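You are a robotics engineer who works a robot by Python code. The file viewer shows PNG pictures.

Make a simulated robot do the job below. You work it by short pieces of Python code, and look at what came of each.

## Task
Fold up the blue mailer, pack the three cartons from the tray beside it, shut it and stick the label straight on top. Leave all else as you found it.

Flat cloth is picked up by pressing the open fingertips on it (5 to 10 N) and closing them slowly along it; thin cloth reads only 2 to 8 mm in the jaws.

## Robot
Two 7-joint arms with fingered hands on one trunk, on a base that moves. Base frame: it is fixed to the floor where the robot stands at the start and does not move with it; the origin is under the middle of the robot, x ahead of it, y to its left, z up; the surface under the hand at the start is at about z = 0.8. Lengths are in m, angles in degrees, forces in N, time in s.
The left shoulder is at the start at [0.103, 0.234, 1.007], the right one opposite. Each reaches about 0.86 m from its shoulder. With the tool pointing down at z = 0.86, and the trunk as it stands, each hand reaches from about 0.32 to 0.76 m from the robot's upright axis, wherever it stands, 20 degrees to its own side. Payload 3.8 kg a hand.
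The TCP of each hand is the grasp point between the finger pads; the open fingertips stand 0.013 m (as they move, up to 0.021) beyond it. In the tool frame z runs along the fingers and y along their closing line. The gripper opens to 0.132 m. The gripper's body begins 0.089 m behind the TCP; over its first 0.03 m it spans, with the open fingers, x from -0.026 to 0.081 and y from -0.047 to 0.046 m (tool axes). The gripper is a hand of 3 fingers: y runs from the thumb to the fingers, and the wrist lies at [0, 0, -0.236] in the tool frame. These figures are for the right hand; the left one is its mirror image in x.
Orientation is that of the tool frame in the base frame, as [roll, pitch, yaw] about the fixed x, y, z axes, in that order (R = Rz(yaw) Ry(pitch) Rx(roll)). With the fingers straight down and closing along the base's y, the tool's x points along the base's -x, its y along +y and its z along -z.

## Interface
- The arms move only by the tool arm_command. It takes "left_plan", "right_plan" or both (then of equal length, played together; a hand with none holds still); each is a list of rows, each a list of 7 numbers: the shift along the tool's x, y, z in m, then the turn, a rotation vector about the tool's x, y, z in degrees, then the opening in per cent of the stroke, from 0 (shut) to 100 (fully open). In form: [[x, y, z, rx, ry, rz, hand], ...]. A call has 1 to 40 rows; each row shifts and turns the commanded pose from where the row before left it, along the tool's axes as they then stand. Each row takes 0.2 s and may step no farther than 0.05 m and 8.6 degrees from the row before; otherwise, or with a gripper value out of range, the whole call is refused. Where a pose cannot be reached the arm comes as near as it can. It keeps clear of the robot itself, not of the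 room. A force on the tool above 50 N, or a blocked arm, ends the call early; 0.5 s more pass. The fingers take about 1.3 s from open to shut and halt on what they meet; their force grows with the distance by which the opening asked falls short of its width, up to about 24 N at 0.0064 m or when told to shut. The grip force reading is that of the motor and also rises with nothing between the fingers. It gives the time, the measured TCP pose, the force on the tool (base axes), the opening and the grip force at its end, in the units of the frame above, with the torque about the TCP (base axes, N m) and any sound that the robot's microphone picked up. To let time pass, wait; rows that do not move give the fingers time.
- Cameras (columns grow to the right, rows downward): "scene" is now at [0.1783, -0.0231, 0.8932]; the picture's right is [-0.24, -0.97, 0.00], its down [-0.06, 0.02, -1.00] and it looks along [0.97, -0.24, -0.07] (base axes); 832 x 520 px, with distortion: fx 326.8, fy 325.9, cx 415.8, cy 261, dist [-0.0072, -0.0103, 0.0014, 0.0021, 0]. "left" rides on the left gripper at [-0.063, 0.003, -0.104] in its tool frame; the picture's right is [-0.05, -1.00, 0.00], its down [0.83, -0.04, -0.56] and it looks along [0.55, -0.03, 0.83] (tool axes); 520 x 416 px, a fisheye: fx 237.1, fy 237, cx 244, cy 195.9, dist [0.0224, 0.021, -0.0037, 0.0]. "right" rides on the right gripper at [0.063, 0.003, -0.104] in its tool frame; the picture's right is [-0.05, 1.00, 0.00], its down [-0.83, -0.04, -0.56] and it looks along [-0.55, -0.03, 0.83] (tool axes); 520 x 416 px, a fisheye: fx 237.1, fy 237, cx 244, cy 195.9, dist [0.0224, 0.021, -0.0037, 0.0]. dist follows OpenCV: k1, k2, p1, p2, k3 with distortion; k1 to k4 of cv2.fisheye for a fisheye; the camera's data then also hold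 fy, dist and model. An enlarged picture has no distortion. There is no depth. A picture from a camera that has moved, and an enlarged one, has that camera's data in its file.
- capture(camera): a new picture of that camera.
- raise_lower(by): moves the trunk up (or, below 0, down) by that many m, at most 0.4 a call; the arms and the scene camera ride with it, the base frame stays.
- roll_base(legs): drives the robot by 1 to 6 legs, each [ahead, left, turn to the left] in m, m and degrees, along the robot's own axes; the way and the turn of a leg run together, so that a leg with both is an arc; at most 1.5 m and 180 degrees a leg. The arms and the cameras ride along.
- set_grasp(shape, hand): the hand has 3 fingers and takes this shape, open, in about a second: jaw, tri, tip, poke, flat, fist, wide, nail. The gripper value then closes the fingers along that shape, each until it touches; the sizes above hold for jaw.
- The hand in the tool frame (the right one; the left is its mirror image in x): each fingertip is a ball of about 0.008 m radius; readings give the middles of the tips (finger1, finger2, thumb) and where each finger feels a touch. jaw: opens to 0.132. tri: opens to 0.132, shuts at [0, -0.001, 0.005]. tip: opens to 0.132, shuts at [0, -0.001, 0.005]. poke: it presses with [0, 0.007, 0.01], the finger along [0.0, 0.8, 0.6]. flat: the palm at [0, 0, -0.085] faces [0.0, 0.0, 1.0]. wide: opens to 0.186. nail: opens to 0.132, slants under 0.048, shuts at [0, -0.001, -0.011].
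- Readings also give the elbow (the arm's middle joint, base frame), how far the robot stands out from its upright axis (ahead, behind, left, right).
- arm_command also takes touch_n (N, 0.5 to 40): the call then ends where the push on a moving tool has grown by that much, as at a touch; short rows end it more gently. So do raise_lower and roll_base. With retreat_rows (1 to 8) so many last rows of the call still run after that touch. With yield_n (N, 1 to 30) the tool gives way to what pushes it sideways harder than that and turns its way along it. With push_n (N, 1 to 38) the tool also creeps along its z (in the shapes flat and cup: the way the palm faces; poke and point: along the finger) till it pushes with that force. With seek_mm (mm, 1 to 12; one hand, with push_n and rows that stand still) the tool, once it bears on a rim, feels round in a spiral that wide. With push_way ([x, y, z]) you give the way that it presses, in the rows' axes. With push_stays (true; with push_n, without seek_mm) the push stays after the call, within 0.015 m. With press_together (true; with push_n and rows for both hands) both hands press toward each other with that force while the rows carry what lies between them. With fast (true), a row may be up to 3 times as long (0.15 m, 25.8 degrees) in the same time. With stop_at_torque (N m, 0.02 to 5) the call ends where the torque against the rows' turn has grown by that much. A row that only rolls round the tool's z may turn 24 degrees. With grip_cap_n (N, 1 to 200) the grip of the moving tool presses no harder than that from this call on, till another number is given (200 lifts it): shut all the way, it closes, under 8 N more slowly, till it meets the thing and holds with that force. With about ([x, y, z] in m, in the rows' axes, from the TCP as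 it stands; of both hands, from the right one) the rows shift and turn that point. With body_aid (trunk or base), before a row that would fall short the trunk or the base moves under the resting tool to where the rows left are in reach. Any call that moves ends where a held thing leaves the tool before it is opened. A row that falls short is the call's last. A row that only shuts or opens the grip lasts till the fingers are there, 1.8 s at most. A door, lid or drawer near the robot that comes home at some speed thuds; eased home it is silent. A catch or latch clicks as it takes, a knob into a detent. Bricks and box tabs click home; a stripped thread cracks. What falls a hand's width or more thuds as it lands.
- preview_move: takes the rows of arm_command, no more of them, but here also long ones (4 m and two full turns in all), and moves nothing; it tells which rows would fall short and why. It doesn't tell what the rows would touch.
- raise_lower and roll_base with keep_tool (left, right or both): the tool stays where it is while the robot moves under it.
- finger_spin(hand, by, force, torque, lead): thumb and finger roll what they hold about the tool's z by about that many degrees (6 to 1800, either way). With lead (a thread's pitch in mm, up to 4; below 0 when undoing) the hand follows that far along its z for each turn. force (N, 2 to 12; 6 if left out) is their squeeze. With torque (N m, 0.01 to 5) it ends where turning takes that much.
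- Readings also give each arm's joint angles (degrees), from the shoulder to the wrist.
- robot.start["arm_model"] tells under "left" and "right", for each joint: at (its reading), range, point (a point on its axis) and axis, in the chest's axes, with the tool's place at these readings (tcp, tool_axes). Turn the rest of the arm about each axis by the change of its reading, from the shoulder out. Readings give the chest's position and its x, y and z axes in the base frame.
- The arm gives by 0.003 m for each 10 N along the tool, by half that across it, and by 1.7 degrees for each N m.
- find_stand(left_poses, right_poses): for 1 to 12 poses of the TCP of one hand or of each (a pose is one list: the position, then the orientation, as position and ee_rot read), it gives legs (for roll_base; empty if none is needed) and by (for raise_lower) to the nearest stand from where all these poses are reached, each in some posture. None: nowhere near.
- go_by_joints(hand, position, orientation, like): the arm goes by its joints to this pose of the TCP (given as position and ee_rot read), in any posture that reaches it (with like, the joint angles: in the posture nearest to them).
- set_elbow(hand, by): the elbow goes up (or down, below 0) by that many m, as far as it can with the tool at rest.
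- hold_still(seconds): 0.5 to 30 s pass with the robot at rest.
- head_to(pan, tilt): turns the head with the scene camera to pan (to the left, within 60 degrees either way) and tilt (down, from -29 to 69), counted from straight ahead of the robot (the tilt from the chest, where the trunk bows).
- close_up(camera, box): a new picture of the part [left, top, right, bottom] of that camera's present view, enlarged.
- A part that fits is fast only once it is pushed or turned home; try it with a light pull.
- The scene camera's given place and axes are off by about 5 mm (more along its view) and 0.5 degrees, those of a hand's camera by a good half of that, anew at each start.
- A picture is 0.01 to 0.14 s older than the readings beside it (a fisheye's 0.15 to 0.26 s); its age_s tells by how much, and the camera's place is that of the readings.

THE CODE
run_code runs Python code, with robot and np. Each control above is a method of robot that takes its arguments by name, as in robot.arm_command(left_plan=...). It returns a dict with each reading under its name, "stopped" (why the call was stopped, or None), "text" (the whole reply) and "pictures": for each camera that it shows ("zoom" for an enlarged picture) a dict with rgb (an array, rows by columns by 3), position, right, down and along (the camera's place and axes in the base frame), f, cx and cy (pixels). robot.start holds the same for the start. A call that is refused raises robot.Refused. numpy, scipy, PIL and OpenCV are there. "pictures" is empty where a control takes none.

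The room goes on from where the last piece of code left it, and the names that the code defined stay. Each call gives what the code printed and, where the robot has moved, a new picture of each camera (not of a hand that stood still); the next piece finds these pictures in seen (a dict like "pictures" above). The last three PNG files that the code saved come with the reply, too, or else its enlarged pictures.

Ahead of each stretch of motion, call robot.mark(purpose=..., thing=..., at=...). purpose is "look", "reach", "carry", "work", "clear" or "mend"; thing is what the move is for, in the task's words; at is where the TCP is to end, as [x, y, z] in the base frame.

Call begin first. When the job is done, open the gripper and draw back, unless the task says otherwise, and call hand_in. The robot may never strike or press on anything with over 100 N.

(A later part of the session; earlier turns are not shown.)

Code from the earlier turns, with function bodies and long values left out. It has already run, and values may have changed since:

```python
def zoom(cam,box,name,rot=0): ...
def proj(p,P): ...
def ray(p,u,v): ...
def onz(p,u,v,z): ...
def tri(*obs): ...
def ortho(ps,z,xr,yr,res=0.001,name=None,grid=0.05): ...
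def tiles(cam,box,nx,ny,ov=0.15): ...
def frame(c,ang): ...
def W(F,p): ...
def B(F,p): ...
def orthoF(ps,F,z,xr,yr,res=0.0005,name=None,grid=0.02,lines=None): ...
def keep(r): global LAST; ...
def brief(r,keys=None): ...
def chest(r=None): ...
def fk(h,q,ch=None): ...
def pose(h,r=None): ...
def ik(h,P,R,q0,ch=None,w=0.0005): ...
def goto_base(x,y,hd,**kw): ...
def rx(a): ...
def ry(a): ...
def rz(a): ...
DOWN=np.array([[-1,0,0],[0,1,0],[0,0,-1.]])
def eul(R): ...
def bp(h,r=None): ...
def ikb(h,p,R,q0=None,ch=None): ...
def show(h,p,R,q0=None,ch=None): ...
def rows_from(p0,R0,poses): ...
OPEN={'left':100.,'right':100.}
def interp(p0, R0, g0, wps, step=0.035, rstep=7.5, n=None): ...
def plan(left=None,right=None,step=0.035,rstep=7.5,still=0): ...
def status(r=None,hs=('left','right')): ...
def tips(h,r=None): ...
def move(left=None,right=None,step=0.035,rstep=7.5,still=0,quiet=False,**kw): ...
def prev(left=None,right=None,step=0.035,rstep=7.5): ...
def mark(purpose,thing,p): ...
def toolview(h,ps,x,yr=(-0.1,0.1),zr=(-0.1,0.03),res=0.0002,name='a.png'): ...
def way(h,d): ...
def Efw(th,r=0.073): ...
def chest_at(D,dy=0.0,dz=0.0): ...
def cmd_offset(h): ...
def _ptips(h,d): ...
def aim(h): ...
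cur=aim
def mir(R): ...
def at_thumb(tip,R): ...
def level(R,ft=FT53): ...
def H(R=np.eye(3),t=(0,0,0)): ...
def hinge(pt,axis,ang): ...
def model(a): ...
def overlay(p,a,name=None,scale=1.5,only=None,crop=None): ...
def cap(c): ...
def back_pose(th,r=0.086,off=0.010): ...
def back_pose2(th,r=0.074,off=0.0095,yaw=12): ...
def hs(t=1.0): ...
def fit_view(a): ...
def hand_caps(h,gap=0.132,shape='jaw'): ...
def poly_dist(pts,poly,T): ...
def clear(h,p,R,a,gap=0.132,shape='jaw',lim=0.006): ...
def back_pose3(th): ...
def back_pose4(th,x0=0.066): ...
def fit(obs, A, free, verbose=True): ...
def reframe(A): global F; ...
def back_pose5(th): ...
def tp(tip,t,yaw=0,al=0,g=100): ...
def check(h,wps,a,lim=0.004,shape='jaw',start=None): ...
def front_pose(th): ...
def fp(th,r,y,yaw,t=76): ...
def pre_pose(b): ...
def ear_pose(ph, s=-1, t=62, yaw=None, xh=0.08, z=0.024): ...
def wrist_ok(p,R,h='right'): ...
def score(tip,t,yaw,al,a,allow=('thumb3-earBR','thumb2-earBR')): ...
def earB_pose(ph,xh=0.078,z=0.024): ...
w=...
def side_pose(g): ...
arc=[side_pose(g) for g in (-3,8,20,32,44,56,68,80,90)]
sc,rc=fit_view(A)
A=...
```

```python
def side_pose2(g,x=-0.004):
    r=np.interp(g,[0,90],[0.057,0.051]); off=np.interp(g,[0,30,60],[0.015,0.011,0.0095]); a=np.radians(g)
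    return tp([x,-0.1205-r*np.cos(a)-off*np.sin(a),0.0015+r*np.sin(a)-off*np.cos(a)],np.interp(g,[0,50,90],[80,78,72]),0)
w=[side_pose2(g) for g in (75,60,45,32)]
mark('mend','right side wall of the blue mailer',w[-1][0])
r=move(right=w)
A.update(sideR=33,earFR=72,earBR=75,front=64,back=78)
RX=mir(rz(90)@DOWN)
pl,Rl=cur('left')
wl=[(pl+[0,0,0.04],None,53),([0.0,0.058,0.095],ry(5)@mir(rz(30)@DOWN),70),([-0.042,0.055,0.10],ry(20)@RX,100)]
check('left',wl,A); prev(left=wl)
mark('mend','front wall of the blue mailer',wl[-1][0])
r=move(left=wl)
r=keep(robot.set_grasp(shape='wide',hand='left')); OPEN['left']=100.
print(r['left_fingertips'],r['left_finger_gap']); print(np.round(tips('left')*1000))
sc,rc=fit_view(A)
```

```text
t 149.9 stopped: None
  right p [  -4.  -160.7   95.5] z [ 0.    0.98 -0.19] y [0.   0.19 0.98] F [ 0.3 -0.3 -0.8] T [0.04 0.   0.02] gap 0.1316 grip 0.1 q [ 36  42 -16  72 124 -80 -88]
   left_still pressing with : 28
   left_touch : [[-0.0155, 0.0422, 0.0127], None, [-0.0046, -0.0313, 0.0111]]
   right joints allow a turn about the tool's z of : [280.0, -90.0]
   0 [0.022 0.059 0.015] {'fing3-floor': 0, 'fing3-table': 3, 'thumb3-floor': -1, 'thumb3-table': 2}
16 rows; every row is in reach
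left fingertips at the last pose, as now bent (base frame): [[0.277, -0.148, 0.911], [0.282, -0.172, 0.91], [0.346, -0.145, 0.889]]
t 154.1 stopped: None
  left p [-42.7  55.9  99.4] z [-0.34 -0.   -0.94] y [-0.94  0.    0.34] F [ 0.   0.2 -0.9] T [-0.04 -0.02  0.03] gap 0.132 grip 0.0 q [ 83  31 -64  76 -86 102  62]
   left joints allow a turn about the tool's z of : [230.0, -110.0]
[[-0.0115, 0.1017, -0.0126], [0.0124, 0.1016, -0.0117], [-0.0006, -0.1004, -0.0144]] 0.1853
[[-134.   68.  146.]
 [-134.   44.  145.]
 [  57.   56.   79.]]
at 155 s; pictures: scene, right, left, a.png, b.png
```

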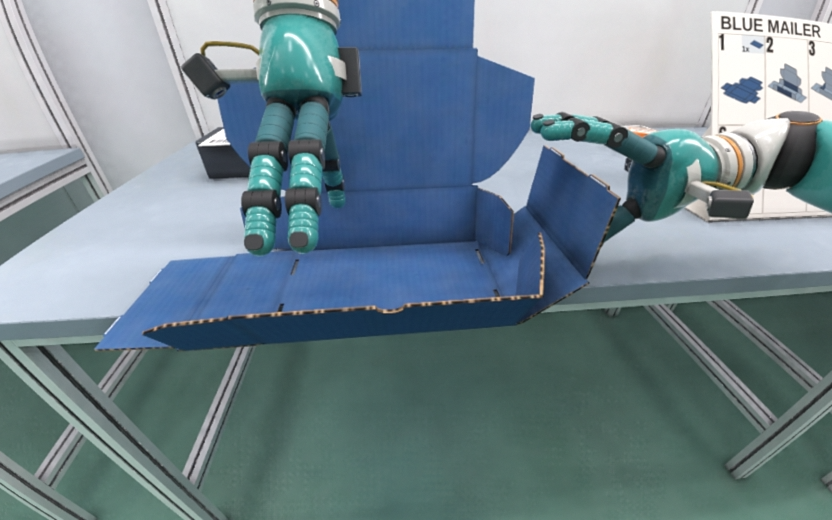

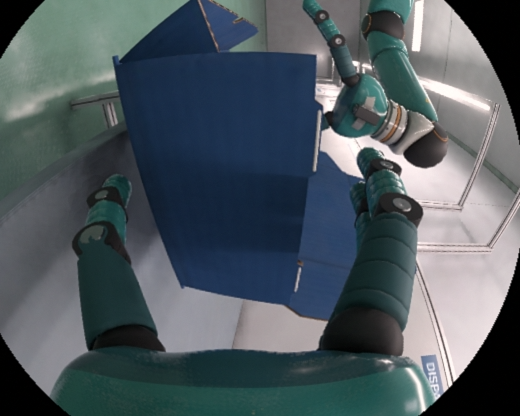

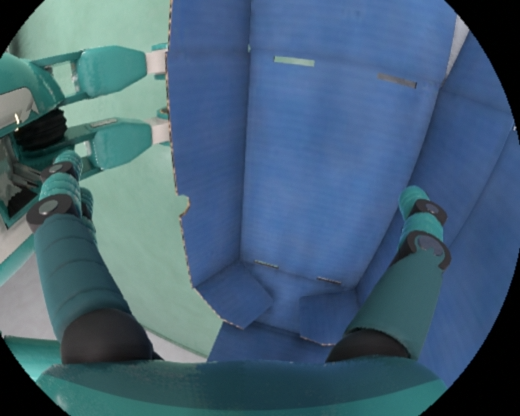

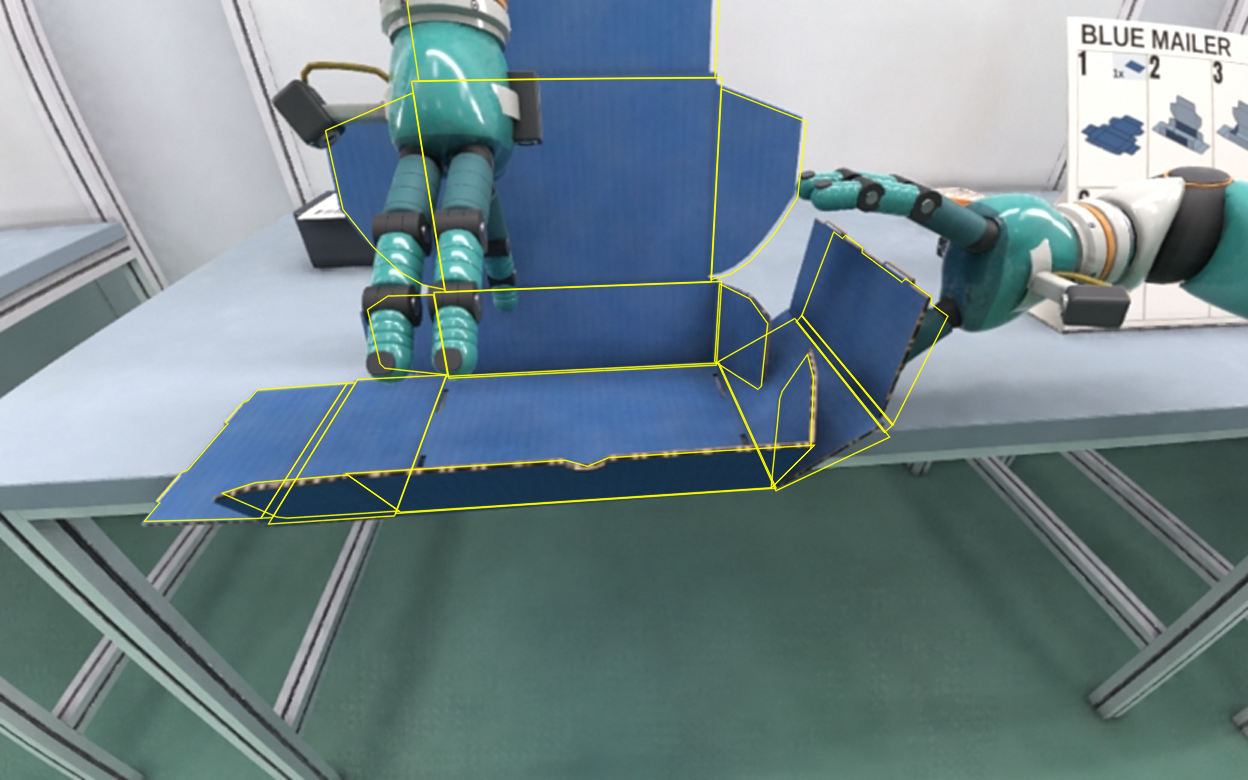

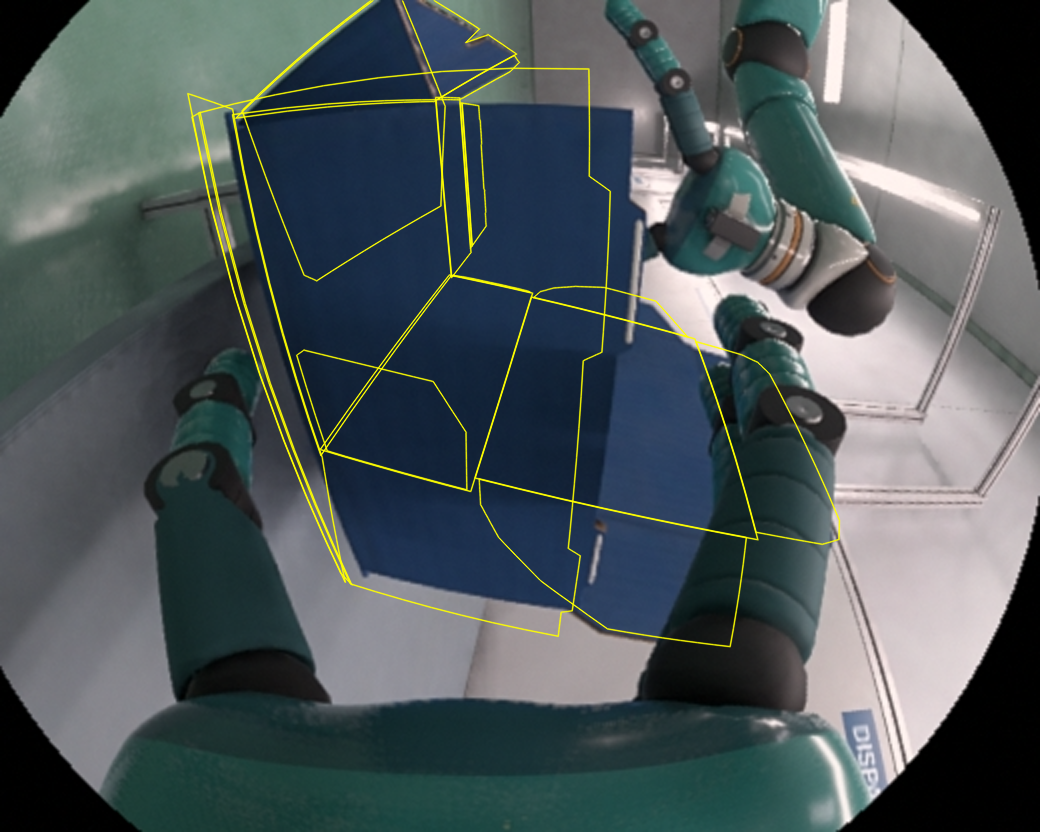

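```python
_hc=hand_caps
def wide_chain(gap):
    b=np.array([0.030,-0.088]); ch=np.array([[0.060,-0.039],[0.070,-0.016],[0.0745,0.0045]])-b
    L=np.linalg.norm(ch[2]); d=np.arcsin((gap/2+0.0085-0.030)/L)-np.arctan2(ch[2,0],ch[2,1])
    Rr=np.array([[np.cos(d),np.sin(d)],[-np.sin(d),np.cos(d)]]); return np.vstack([b,ch@Rr.T+b])
def hand_caps(h,gap=0.132,shape='jaw'):
    if gap<=0.132: return _hc(h,gap,shape)
    caps=[c for c in _hc(h,0.132,shape) if c[0] in('palm','wrist','cam')]; ch=wide_chain(gap)
    for x,s in ((0.012,1),(-0.012,1),(0,-1)):
        P=[np.array([x,s*q[0],q[1]]) for q in ch]; nm='thumb' if s<0 else 'fing'
        caps+=[(nm+'1',P[0],P[1],0.009),(nm+'2',P[1],P[2],0.0085),(nm+'3',P[2],P[3],0.008)]
    return caps
print(wide_chain(0.186)[-1])
def hold_pose(fx,fz,tx=0.048,tz=0.0105,y=0.052):
    d=np.array([tx-fx,fz-tz]); span=np.linalg.norm(d); a=np.degrees(np.arctan2(d[1],d[0])); gap=span-0.017
    R=ry(a)@RX; zt=wide_chain(gap)[-1][1] if gap>0.132 else 0.0045
    return np.array([(fx+tx)/2,y,(fz+tz)/2])-R[:,2]*zt,R,gap/0.186*100
A.update(sideR=39,back=80)
for fx,fz,th in ((-0.146,0.06,64),(-0.138,0.05,64),(-0.125,0.048,64),(-0.11,0.048,76),(-0.10,0.048,88),(-0.096,0.048,88),(-0.092,0.048,88)):
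    p,R,g=hold_pose(fx,fz); print(fx,fz,th,round(g),np.round(p-0.236*R[:,2],3),clear('left',p,R,dict(A,front=th,back=86),g*0.00186,lim=0.012))
```

```text
[ 0.1015     -0.01435049]
-0.146 0.06 64 99 [0.006 0.052 0.251] {'fing2-front': 10, 'thumb3-floor': -1, 'thumb3-table': 2}
-0.138 0.05 64 93 [0.002 0.052 0.253] {'fing1-front': 5, 'fing2-front': 1, 'fing3-front': 7, 'thumb3-floor': -1, 'thumb3-table': 2}
-0.125 0.048 64 86 [0.011 0.052 0.256] {'fing1-front': 10, 'fing2-front': -7, 'fing3-front': -4, 'thumb3-floor': -1, 'thumb3-table': 2}
-0.11 0.048 76 78 [0.024 0.052 0.26 ] {'fing1-front': 6, 'fing2-front': -8, 'fing3-front': -2, 'thumb3-floor': 0, 'thumb3-table': 3}
-0.1 0.048 88 73 [0.033 0.052 0.262] {'fing1-front': 2, 'fing2-front': -6, 'fing3-front': 2, 'thumb3-floor': 0, 'thumb3-table': 3}
-0.096 0.048 88 71 [0.037 0.052 0.262] {'fing1-front': 5, 'fing2-front': -8, 'fing3-front': -2, 'thumb3-floor': -1, 'thumb3-table': 2}
-0.092 0.048 88 69 [0.04  0.052 0.262] {'fing1-front': 7, 'fing2-front': -8, 'fing3-front': -5, 'thumb3-floor': 0, 'thumb3-table': 3}
at 155 s; pictures: none, as the robot has not moved
```

```python
print(A)
status()
```

```text
{'back': 80, 'x': 0.0, 'yaw': 0.0, 'y': 0.0, 'earBL': -22, 'earBR': 75, 'ex': -0.022215563194662436, 'flapR': 3, 'front': 64, 'innerR': 50.4432, 'earFR': 72, 'sideR': 39}
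t 155.0 stopped: None
  left p [-42.8  56.1  99.2] z [-0.34  0.   -0.94] y [-0.94  0.    0.34] F [-0.1  0.5 -0.6] T [0.01 0.03 0.  ] gap 0.1853 grip 0.0 q [ 83  31 -64  76 -86 102  62]
  right p [  -3.1 -161.3   95.6] z [ 0.    0.98 -0.2 ] y [0.   0.2  0.98] F [-0.   0.4  0.3] T [ 0.02 -0.    0.  ] gap 0.1316 grip 0.0 q [ 36  42 -16  72 124 -80 -88]
at 155 s; pictures: none, as the robot has not moved
```

```python
sc,rc=fit_view(A); lc=cap('left'); overlay(lc,A,'c.png',2)
```

```text
at 155 s; pictures: a.png, b.png, c.png
```

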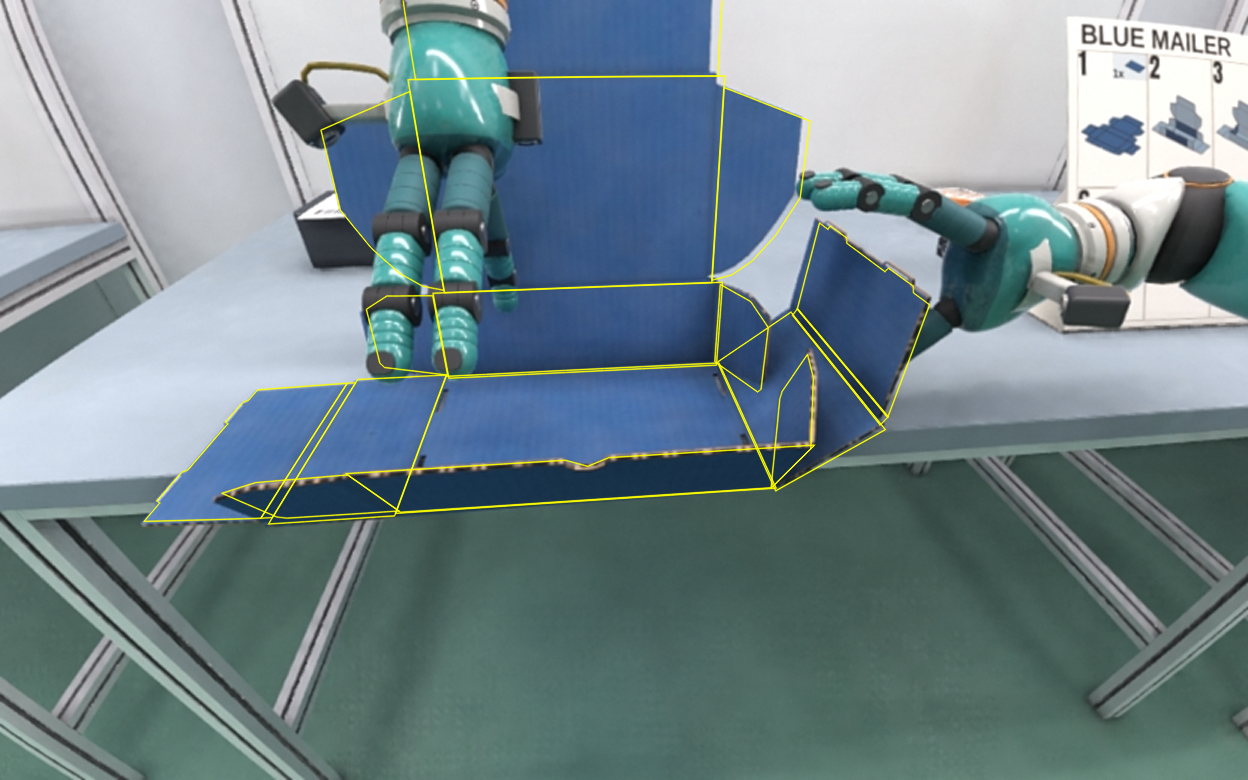

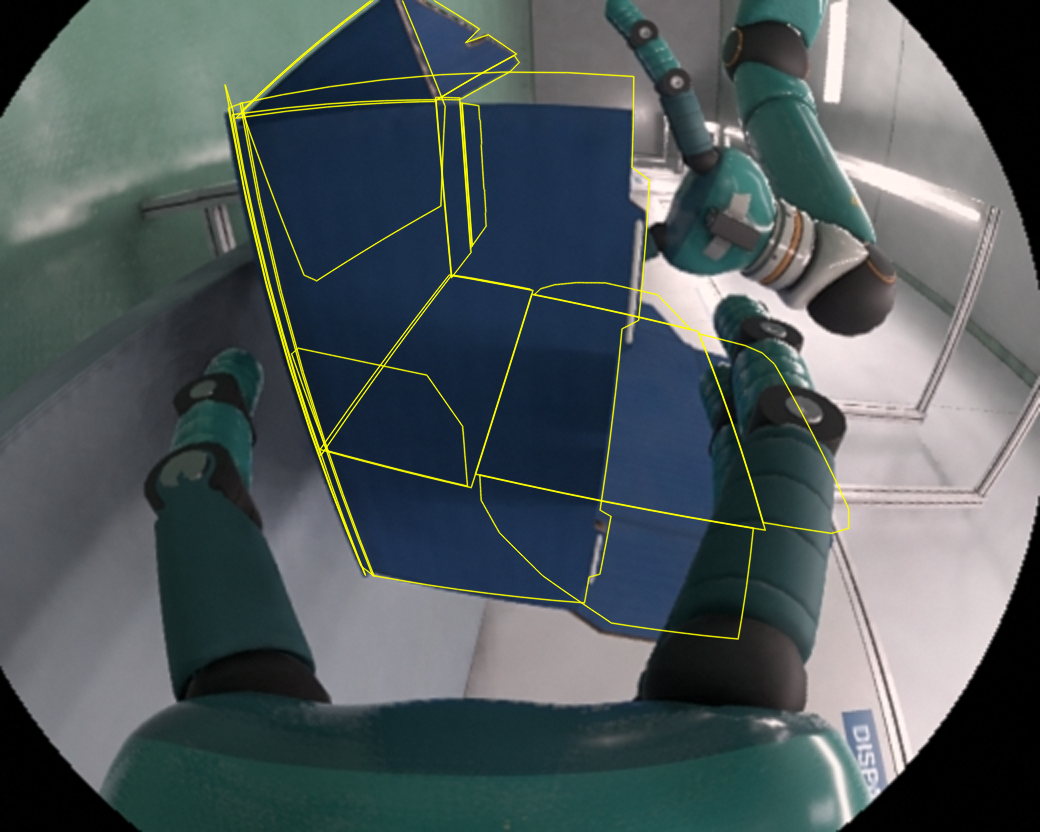

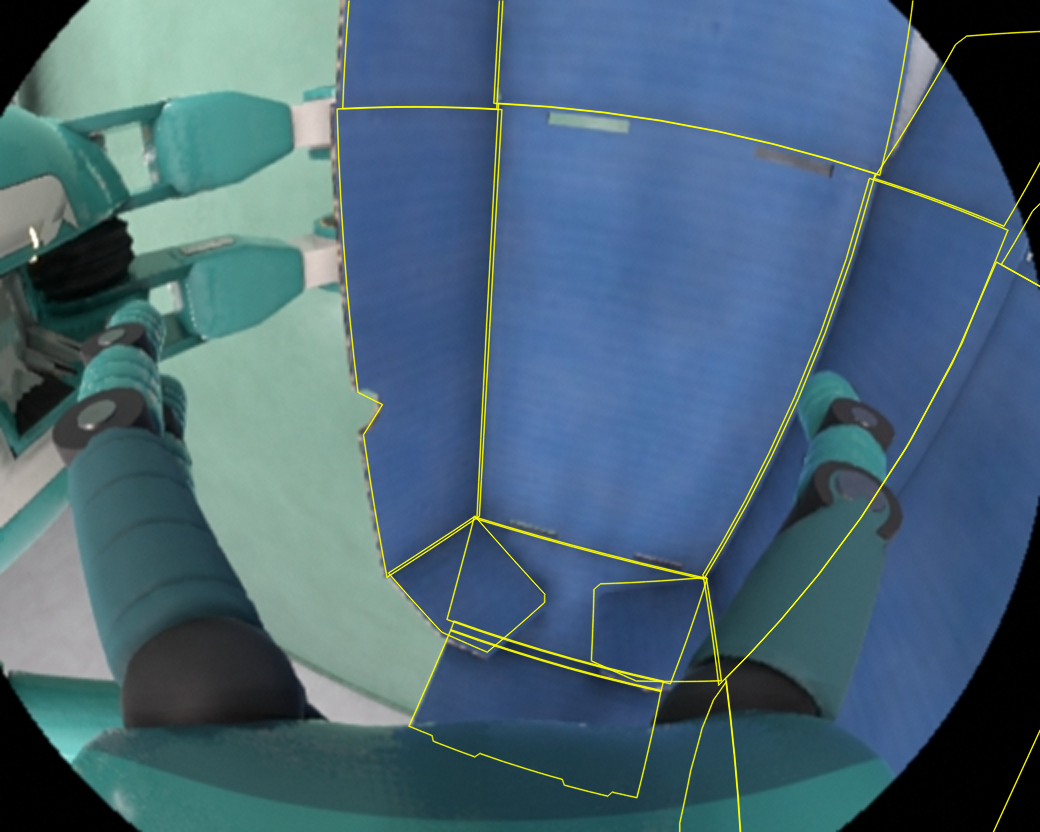

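```python
for fx,fz in [(-0.146,0.06),(-0.14,0.052),(-0.125,0.048),(-0.115,0.048),(-0.106,0.048),(-0.10,0.048)]:
    p,R,g=hold_pose(fx,fz)
    print(fx,fz,np.round(p,3),round(g,1),np.round(R[:,2],2))
    for fr in (64,80,88):
        print('    ',fr,clear('left',p,R,dict(A,front=fr),g/100*0.186))
p,R,g=hold_pose(-0.146,0.06)
prev(left=[(p+[0,0,0.004],R,g)])
print(cur('left'))
```

```text
-0.146 0.06 [-0.052  0.052  0.023] 98.5 [-0.25  0.   -0.97]
     64 {'thumb3-floor': -1, 'thumb3-table': 2}
     80 {'thumb3-floor': -1, 'thumb3-table': 2}
     88 {'thumb3-floor': -1, 'thumb3-table': 2}
-0.14 0.052 [-0.048  0.052  0.022] 94.4 [-0.22  0.   -0.98]
     64 {'fing2-front': 3, 'thumb3-floor': -1, 'thumb3-table': 2}
     80 {'thumb3-floor': -1, 'thumb3-table': 2}
     88 {'thumb3-floor': -1, 'thumb3-table': 2}
-0.125 0.048 [-0.039  0.052  0.026] 86.0 [-0.21  0.   -0.98]
     64 {'fing2-front': -7, 'fing3-front': -4, 'thumb3-floor': -1, 'thumb3-table': 2}
     80 {'fing1-front': 2, 'fing2-front': 2, 'thumb3-floor': -1, 'thumb3-table': 2}
     88 {'thumb3-floor': -1, 'thumb3-table': 2}
-0.115 0.048 [-0.034  0.052  0.029] 80.8 [-0.22  0.   -0.97]
     64 {'fing2-front': -7, 'fing3-front': -8, 'thumb3-floor': 0, 'thumb3-table': 3}
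     80 {'fing1-front': 1, 'fing2-front': -4, 'thumb3-floor': 0, 'thumb3-table': 3}
     88 {'fing1-front': 3, 'fing2-front': 3, 'thumb3-floor': 0, 'thumb3-table': 3}
-0.106 0.048 [-0.029  0.052  0.031] 76.1 [-0.24  0.   -0.97]
     64 {'fing2-front': 1, 'fing3-front': -8, 'thumb3-floor': -1, 'thumb3-table': 2}
     80 {'fing1-front': 4, 'fing2-front': -8, 'fing3-front': -1, 'thumb3-floor': -1, 'thumb3-table': 2}
     88 {'fing1-front': 1, 'fing2-front': -2, 'thumb3-floor': -1, 'thumb3-table': 2}
-0.1 0.048 [-0.025  0.052  0.033] 72.9 [-0.25  0.   -0.97]
     64 {'fing2-front': 6, 'fing3-front': -8, 'thumb3-floor': 0, 'thumb3-table': 3}
     80 {'fing2-front': -8, 'fing3-front': -7, 'thumb3-floor': 0, 'thumb3-table': 3}
     88 {'fing1-front': 2, 'fing2-front': -6, 'fing3-front': 2, 'thumb3-floor': 0, 'thumb3-table': 3}
3 rows; every row is in reach
left fingertips at the last pose, as now bent (base frame): [[0.214, -0.166, 0.863], [0.22, -0.19, 0.863], [0.409, -0.133, 0.816]]
(array([-0.04180669,  0.05545379,  0.1002518 ]), array([[-6.75118629e-04, -9.39960745e-01, -3.41281910e-01],
       [-9.99999361e-01,  9.44137689e-04, -6.22166491e-04],
       [ 9.07029192e-04,  3.41281272e-01, -9.39960781e-01]]))
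at 155 s; pictures: scene
```

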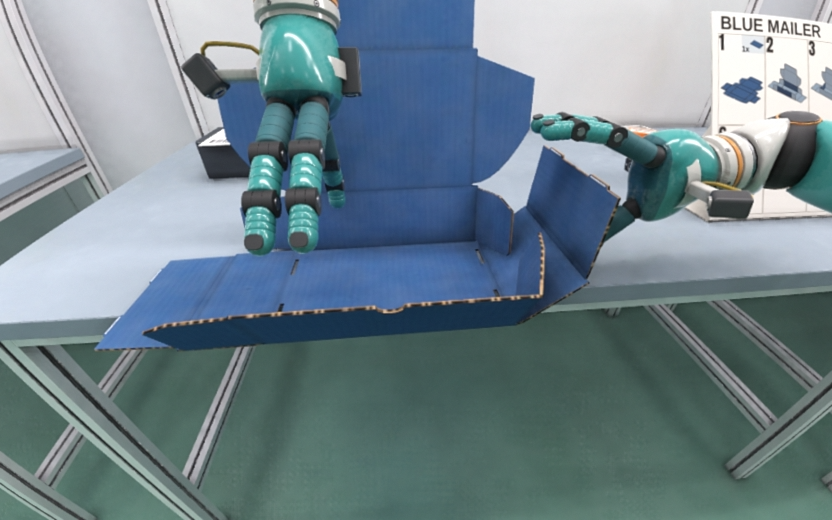

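```python
p,R,g=hold_pose(-0.146,0.06)
mark('reach','mailer floor and front wall',p)
r=move(left=[(p+[0,0,0.005],R,g)],step=0.025)
print(np.round(tips('left'),4))
mark('work','mailer front wall (hold upright)',hold_pose(-0.125,0.048)[0])
r=move(left=[(None,None,None)],still=3,push_n=14,push_stays=True,push_way=way('left',[0,0,-1]))
print(np.round(tips('left'),4)); print(np.round(cur('left')[0],4))
```

```text
t 156.2 stopped: None
  left p [-52.5  50.9  28.4] z [-0.25  0.   -0.97] y [-0.97  0.    0.25] F [0.  0.2 0.4] T [ 0.02  0.01 -0.02] gap 0.183 grip 0.1 q [ 77  30 -68  81 -94  93  64]
   left joints allow a turn about the tool's z of : [230.0, -110.0]
[[-0.1474  0.0626  0.0651]
 [-0.1459  0.0393  0.062 ]
 [ 0.0488  0.0506  0.0163]]
t 157.5 stopped: None
  left p [-52.1  50.6  16.5] z [-0.22 -0.   -0.98] y [-0.98  0.    0.22] F [-3.5  0.4  9.2] T [ 0.02 -0.99  0.03] gap 0.1839 grip 0.0 q [ 76  30 -69  82 -96  91  65]
   left_mean force : [-2.1, 0.04, 6.51]
   left_still pressing with : 14
   left_touch : [None, None, [-0.0004, -0.1065, -0.0104]]
   right_mean force : [-0.03, -0.05, 0.15]
   left joints allow a turn about the tool's z of : [230.0, -110.0]
[[-0.1482  0.0621  0.05  ]
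 [-0.1466  0.0388  0.047 ]
 [ 0.0509  0.0509  0.011 ]]
[-0.0534  0.051   0.013 ]
at 158 s; pictures: scene, left
```

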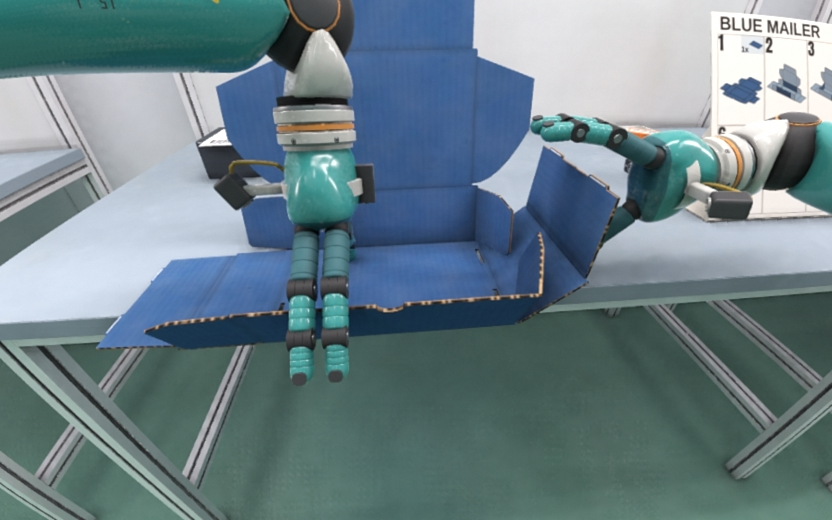

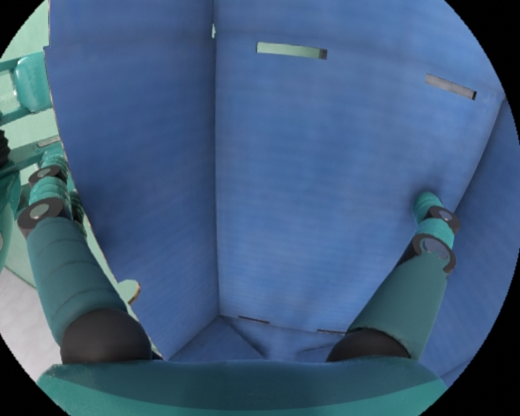

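```python
dl=cur('left')[0]-hold_pose(-0.146,0.06)[0]; print(dl)
def hp(fx,fz): 
    p,R,g=hold_pose(fx,fz); return (p+dl,R,g)
mark('work','mailer front wall (hold upright)',hp(-0.108,0.059)[0])
wp=[hp(fx,0.059) for fx in (-0.140,-0.134,-0.128,-0.122,-0.116,-0.110)]
r=move(left=wp,still=2,push_n=14,push_stays=True,push_way=way('left',[0,0,-1]))
print(np.round(tips('left'),4)); print(np.round(cur('left')[0],4))
A['front']=84
sc=cap('scene'); overlay(sc,A,'a.png'); lc=cap('left'); overlay(lc,A,'c.png',2)
```

```text
[-0.00121586 -0.00103256 -0.00961016]
t 159.6 stopped: None
  left p [-31.2  48.9  30.1] z [-0.25 -0.   -0.97] y [-0.97 -0.    0.25] F [-5.1  1.1 15.4] T [ 0.05 -1.38  0.15] gap 0.16 grip 4.7 q [ 79  28 -68  74 -94  93  60]
   left_mean force : [-5.23, 0.02, 15.79]
   left_still pressing with : 14
   left_touch : [None, [0.011, 0.0679, -0.0281], [-0.0012, -0.0951, 0.0032]]
   right_mean force : [0.12, 0.3, -0.28]
   left joints allow a turn about the tool's z of : [230.0, -110.0]
[[-0.1138  0.0603  0.055 ]
 [-0.1116  0.0364  0.0517]
 [ 0.0533  0.0494  0.0122]]
[-0.0318  0.0511  0.0232]
at 160 s; pictures: scene, left, a.png, c.png
```

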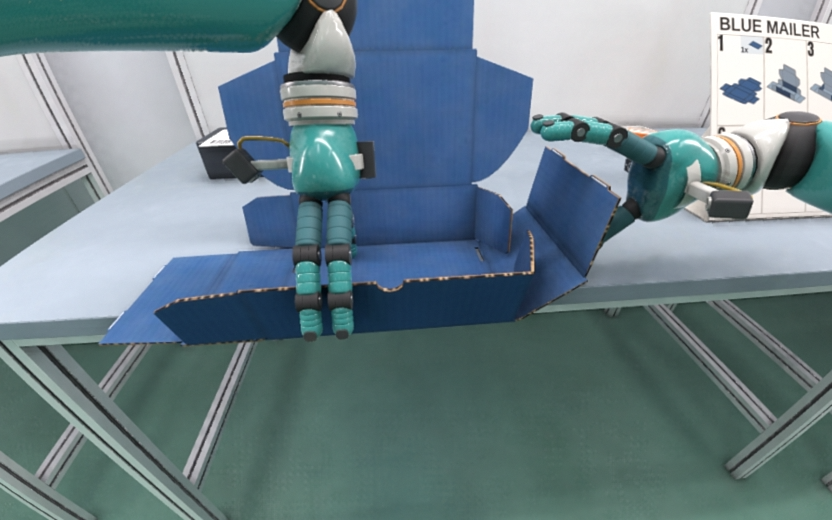

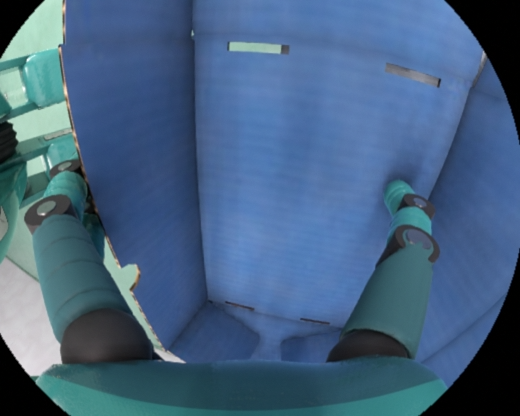

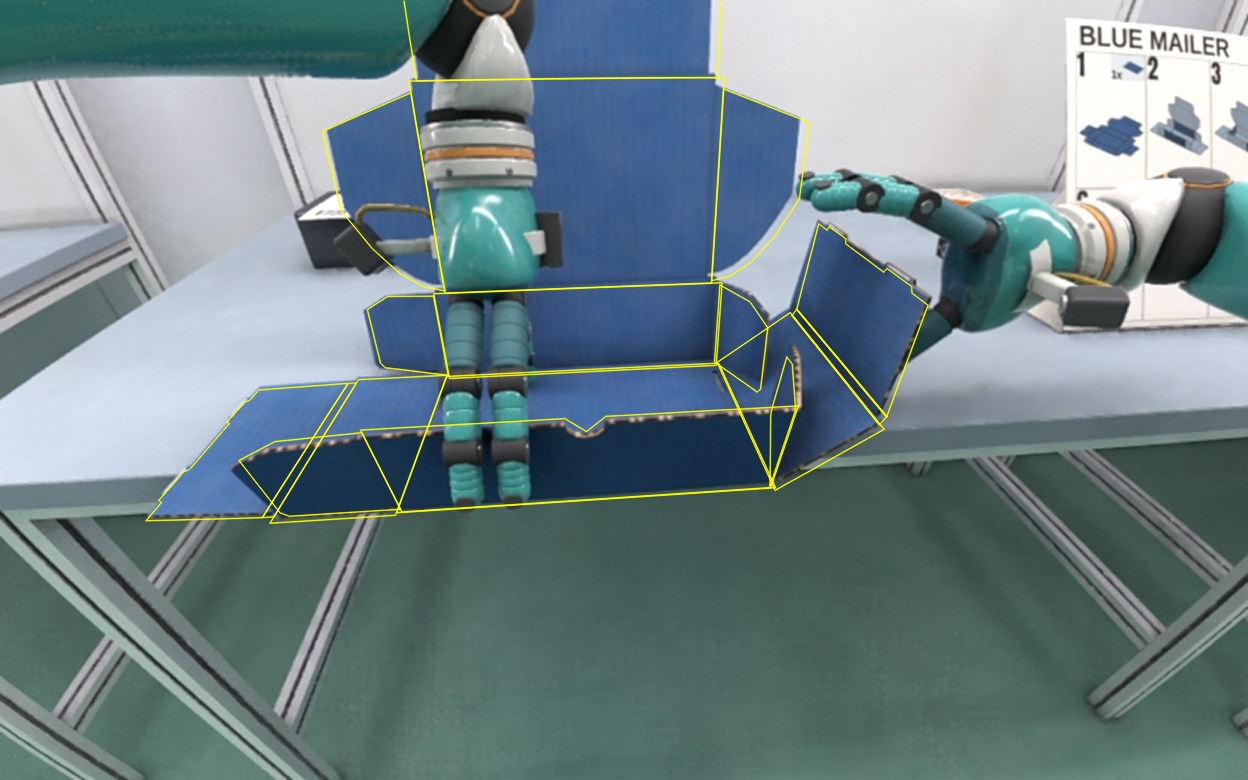

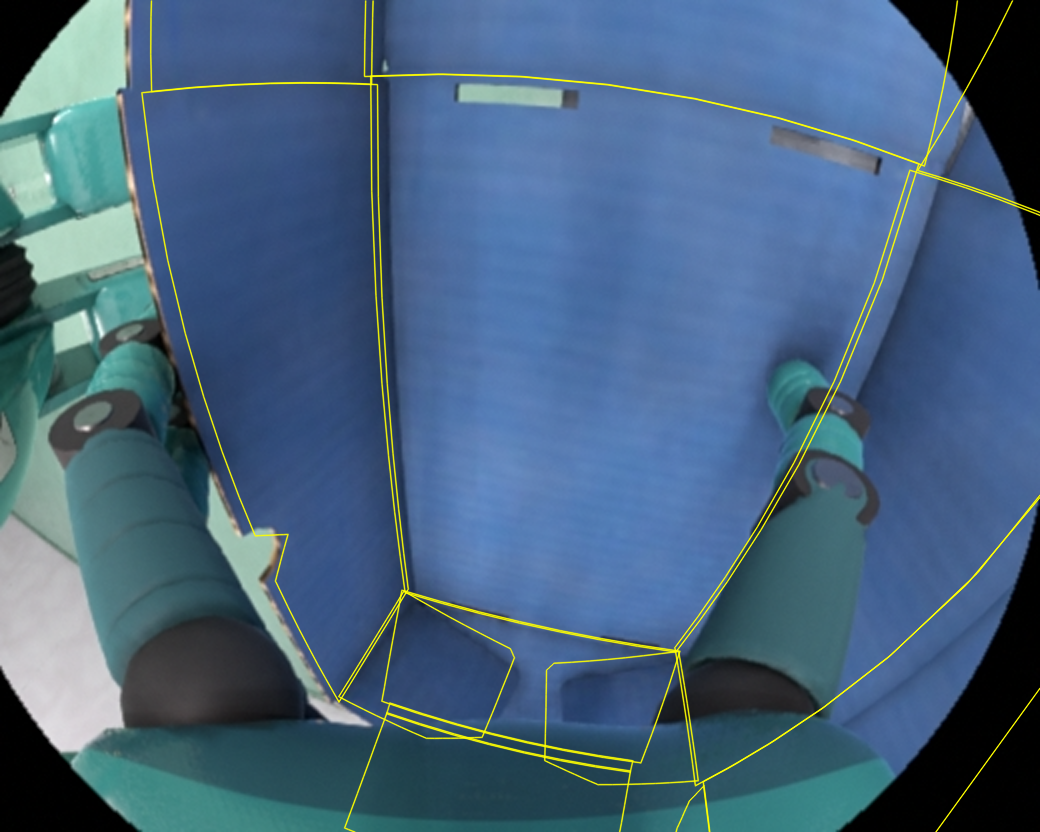

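```python
z=zoom('scene',[440,140,640,340],'a.png'); z2=zoom('scene',[80,180,330,360],'b.png')
print(z['rgb'].shape,z2['rgb'].shape)
```

```text
(518, 832, 3) (518, 832, 3)
at 160 s; pictures: a.png, b.png
```

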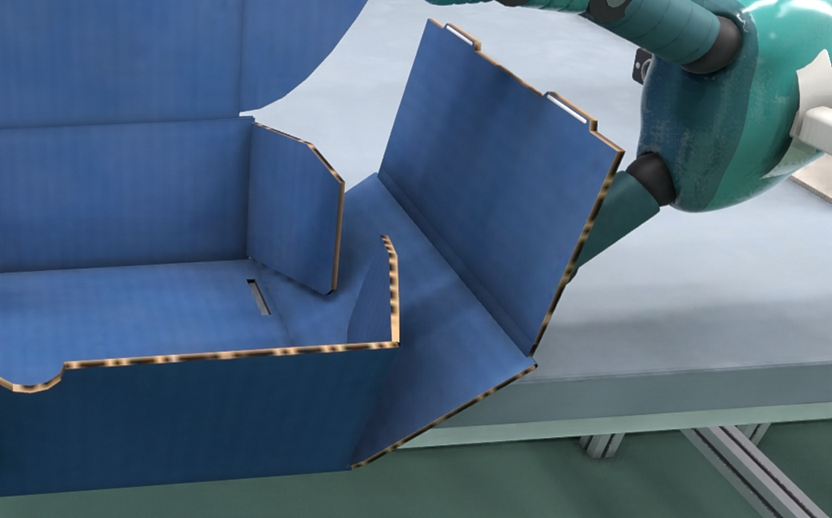

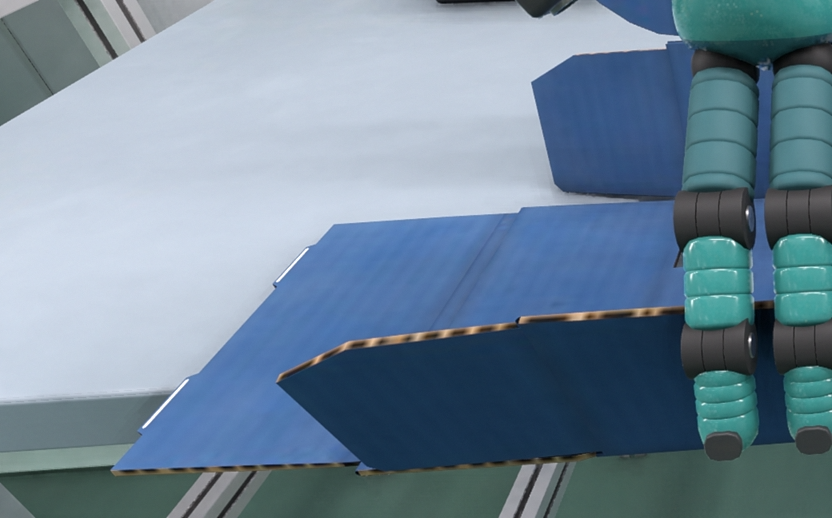

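```python
obs=[(z,'front',1,399,343),(z,'sideR',1,534,366),(z,'sideR',2,375,174),(z,'floor',1,248,258),(z,'back',1,254,118),(z,'sideR',0,352,466),(z,'innerR',1,620,152),(z,'innerR',10,430,19),
(z2,'innerL',1,112,470),(z2,'innerL',10,334,225),(z2,'sideL',2,521,208),(z2,'earFL',3,277,376),(z2,'earFL',4,347,342),(z2,'front',5,519,317),(z2,'back',2,668,42)]
A2=fit(obs,A,['x','y','yaw','front','back','sideR','innerR','earFL'])
```

```text
{'x': 0.0049, 'y': 0.0007, 'yaw': 0.3154, 'front': 77.6894, 'back': 73.5496, 'sideR': 39.2344, 'innerR': 46.3302, 'earFL': -2.3157} [-2  1 -1  0 -1 -1  2  0  0  0 -2  2  0  1  1  0  0  0 -1  0  0 -1  2  1
  2  1  1  0  0  0]
at 160 s; pictures: none, as the robot has not moved
```

```python
z3=zoom('scene',[420,20,600,200],'a.png'); 
overlay(z3,A2,'a.png',1)
rc=cap('right'); overlay(rc,A2,'b.png',2); overlay(lc,A2,'c.png',2)
```

```text
at 160 s; pictures: a.png, b.png, c.png
```

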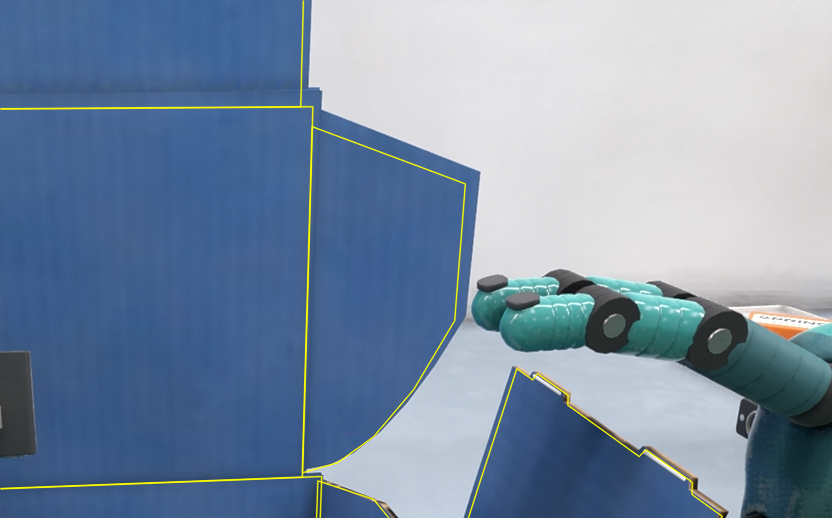

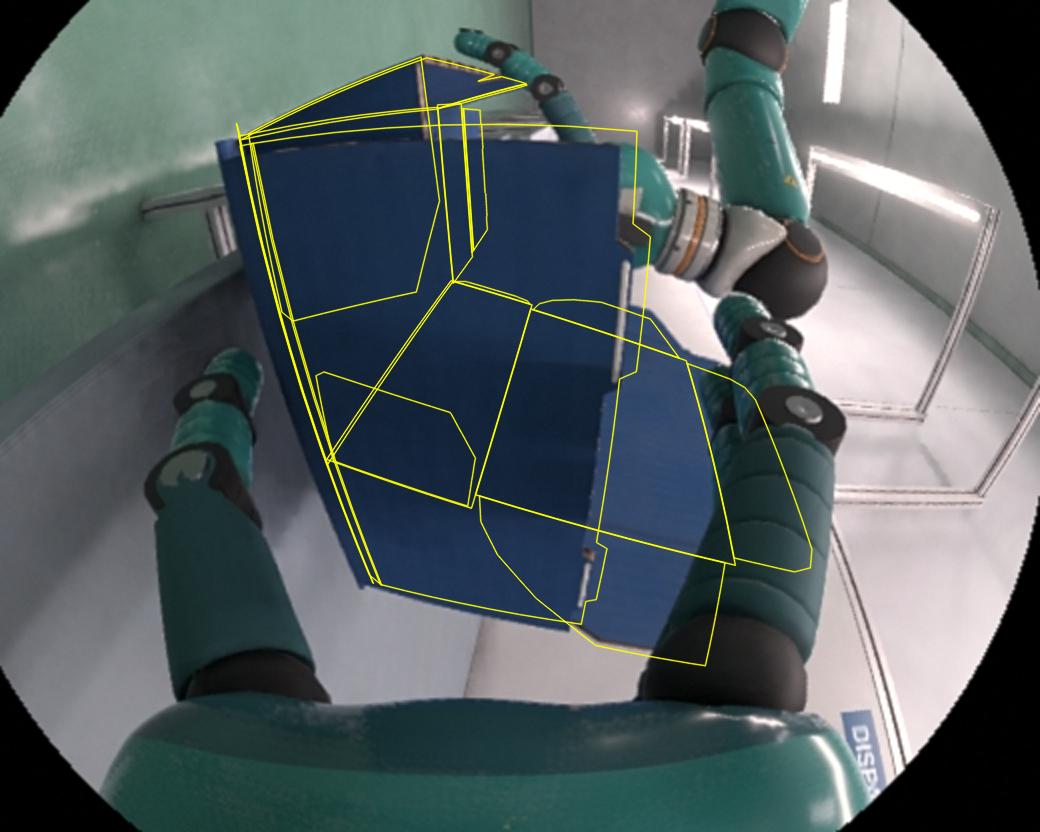

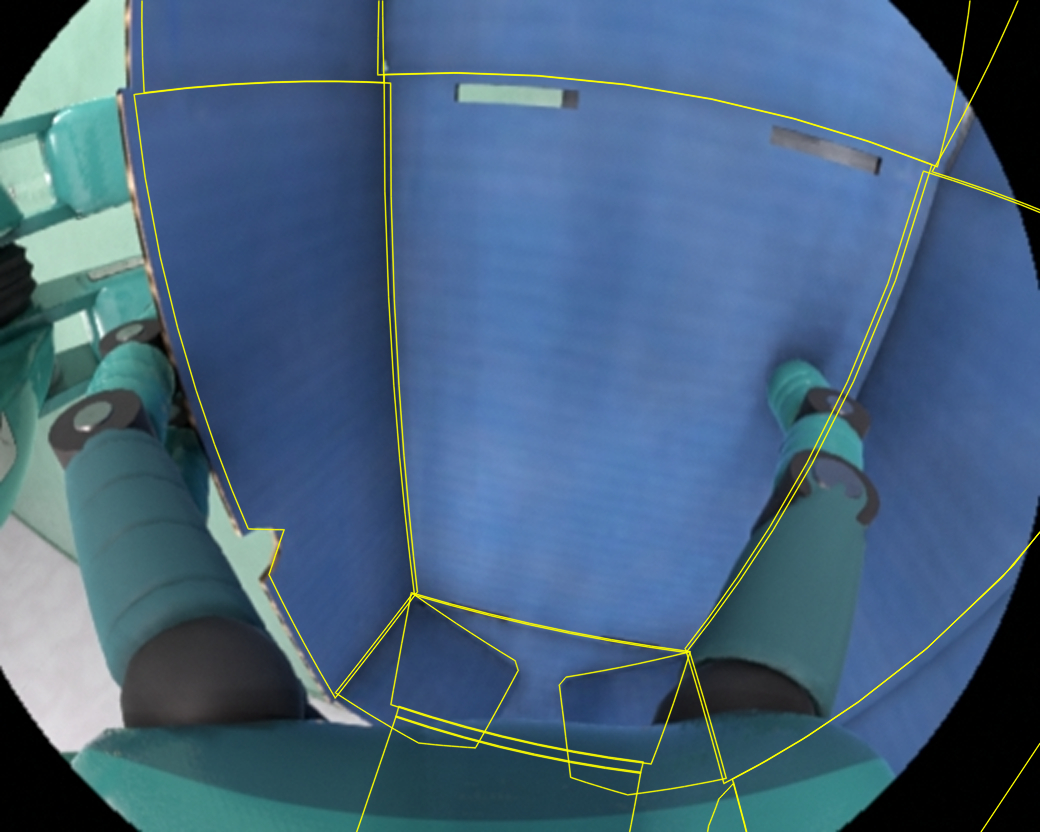

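```python
obs2=obs+[(z3,'lid',1,321,88),(z3,'flapR',5,480,172),(z3,'flapR',4,467,320),(rc,'innerR',(-0.070,-0.276,0.0),617/2,146/2),(rc,'innerR',(0.070,-0.276,0.0),570/2,630/2),(rc,'sideR',(-0.078,-0.196,0.0),217/2,142/2),(rc,'sideR',(0.078,-0.196,0.0),362/2,588/2),(rc,'front',(-0.15,-0.118,0.0),418/2,58/2)]
A2=fit(obs2,A,['x','y','yaw','front','back','sideR','innerR','earFL','flapR'])
```

```text
{'x': 0.0066, 'y': 0.0015, 'yaw': 0.5563, 'front': 77.5465, 'back': 78.4857, 'sideR': 37.1132, 'innerR': 49.131, 'earFL': -2.8021, 'flapR': 10.4775} [-3 -1 -2  0 -1  0  0  0  0  0 -3  1 -3  2 -1  2  0  0 -1  0  0 -1  2  1
  2  0  1 -1 -2  1  0  3  1  1  0  0  3  1  1  2 -3 -2 -1  0  4 -3]
at 160 s; pictures: none, as the robot has not moved
```

```python
A=reframe(A2); print(A)
p0,R0=cur('left'); print(np.round(p0,4),OPEN['left'])
g1=0.124/0.186*100
p1=p0+np.array([0.008,0,0.004])
mark('work','mailer front wall (hold upright)',p1)
wp=[(p0+(p1-p0)*k/4,R0,OPEN['left']+(g1-OPEN['left'])*k/4) for k in (1,2,3,4)]
r=move(left=wp,still=2,push_n=15,push_stays=True,push_way=way('left',[0,0,-1]))
print(np.round(tips('left'),4)); print(np.round(cur('left')[0],4))
A['front']=88
sc=cap('scene'); overlay(sc,A,'a.png'); lc=cap('left'); overlay(lc,A,'c.png',2); rc=cap('right'); overlay(rc,A,'b.png',2)
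```

```text
centre in bench frame [0.0288 0.015  0.    ] turned 0.6
{'back': 78.4857, 'x': 0.0, 'yaw': 0.0, 'y': 0.0, 'earBL': -22, 'earBR': 75, 'ex': -0.02881383094027109, 'flapR': 10.4775, 'front': 77.5465, 'innerR': 49.131, 'earFR': 72, 'sideR': 37.1132, 'earFL': -2.8021}
[-0.0379  0.05    0.0232] 79.71843217210767
t 161.0 stopped: None
  left p [-30.1  48.1  31.7] z [-0.26  0.   -0.97] y [-0.97  0.01  0.26] F [-6.5  1.6 15.3] T [-0.01 -1.15  0.05] gap 0.1574 grip 5.0 q [ 80  28 -68  71 -93  93  58]
   left_mean force : [-6.17, -0.34, 13.9]
   left_still pressing with : 15
   left_touch : [None, [0.0115, 0.0682, -0.0263], [-0.0008, -0.0909, 0.0055]]
   right_mean force : [0.11, -0.52, -0.84]
   right_touch : [None, None, [-0.0004, -0.0667, 0.0072]]
   left joints allow a turn about the tool's z of : [220.0, -120.0]
[[-0.1104  0.0599  0.0541]
 [-0.1091  0.037   0.0536]
 [ 0.0502  0.0473  0.0122]]
[-0.0301  0.0501  0.025 ]
at 161 s; pictures: scene, left, a.png, c.png, b.png
```

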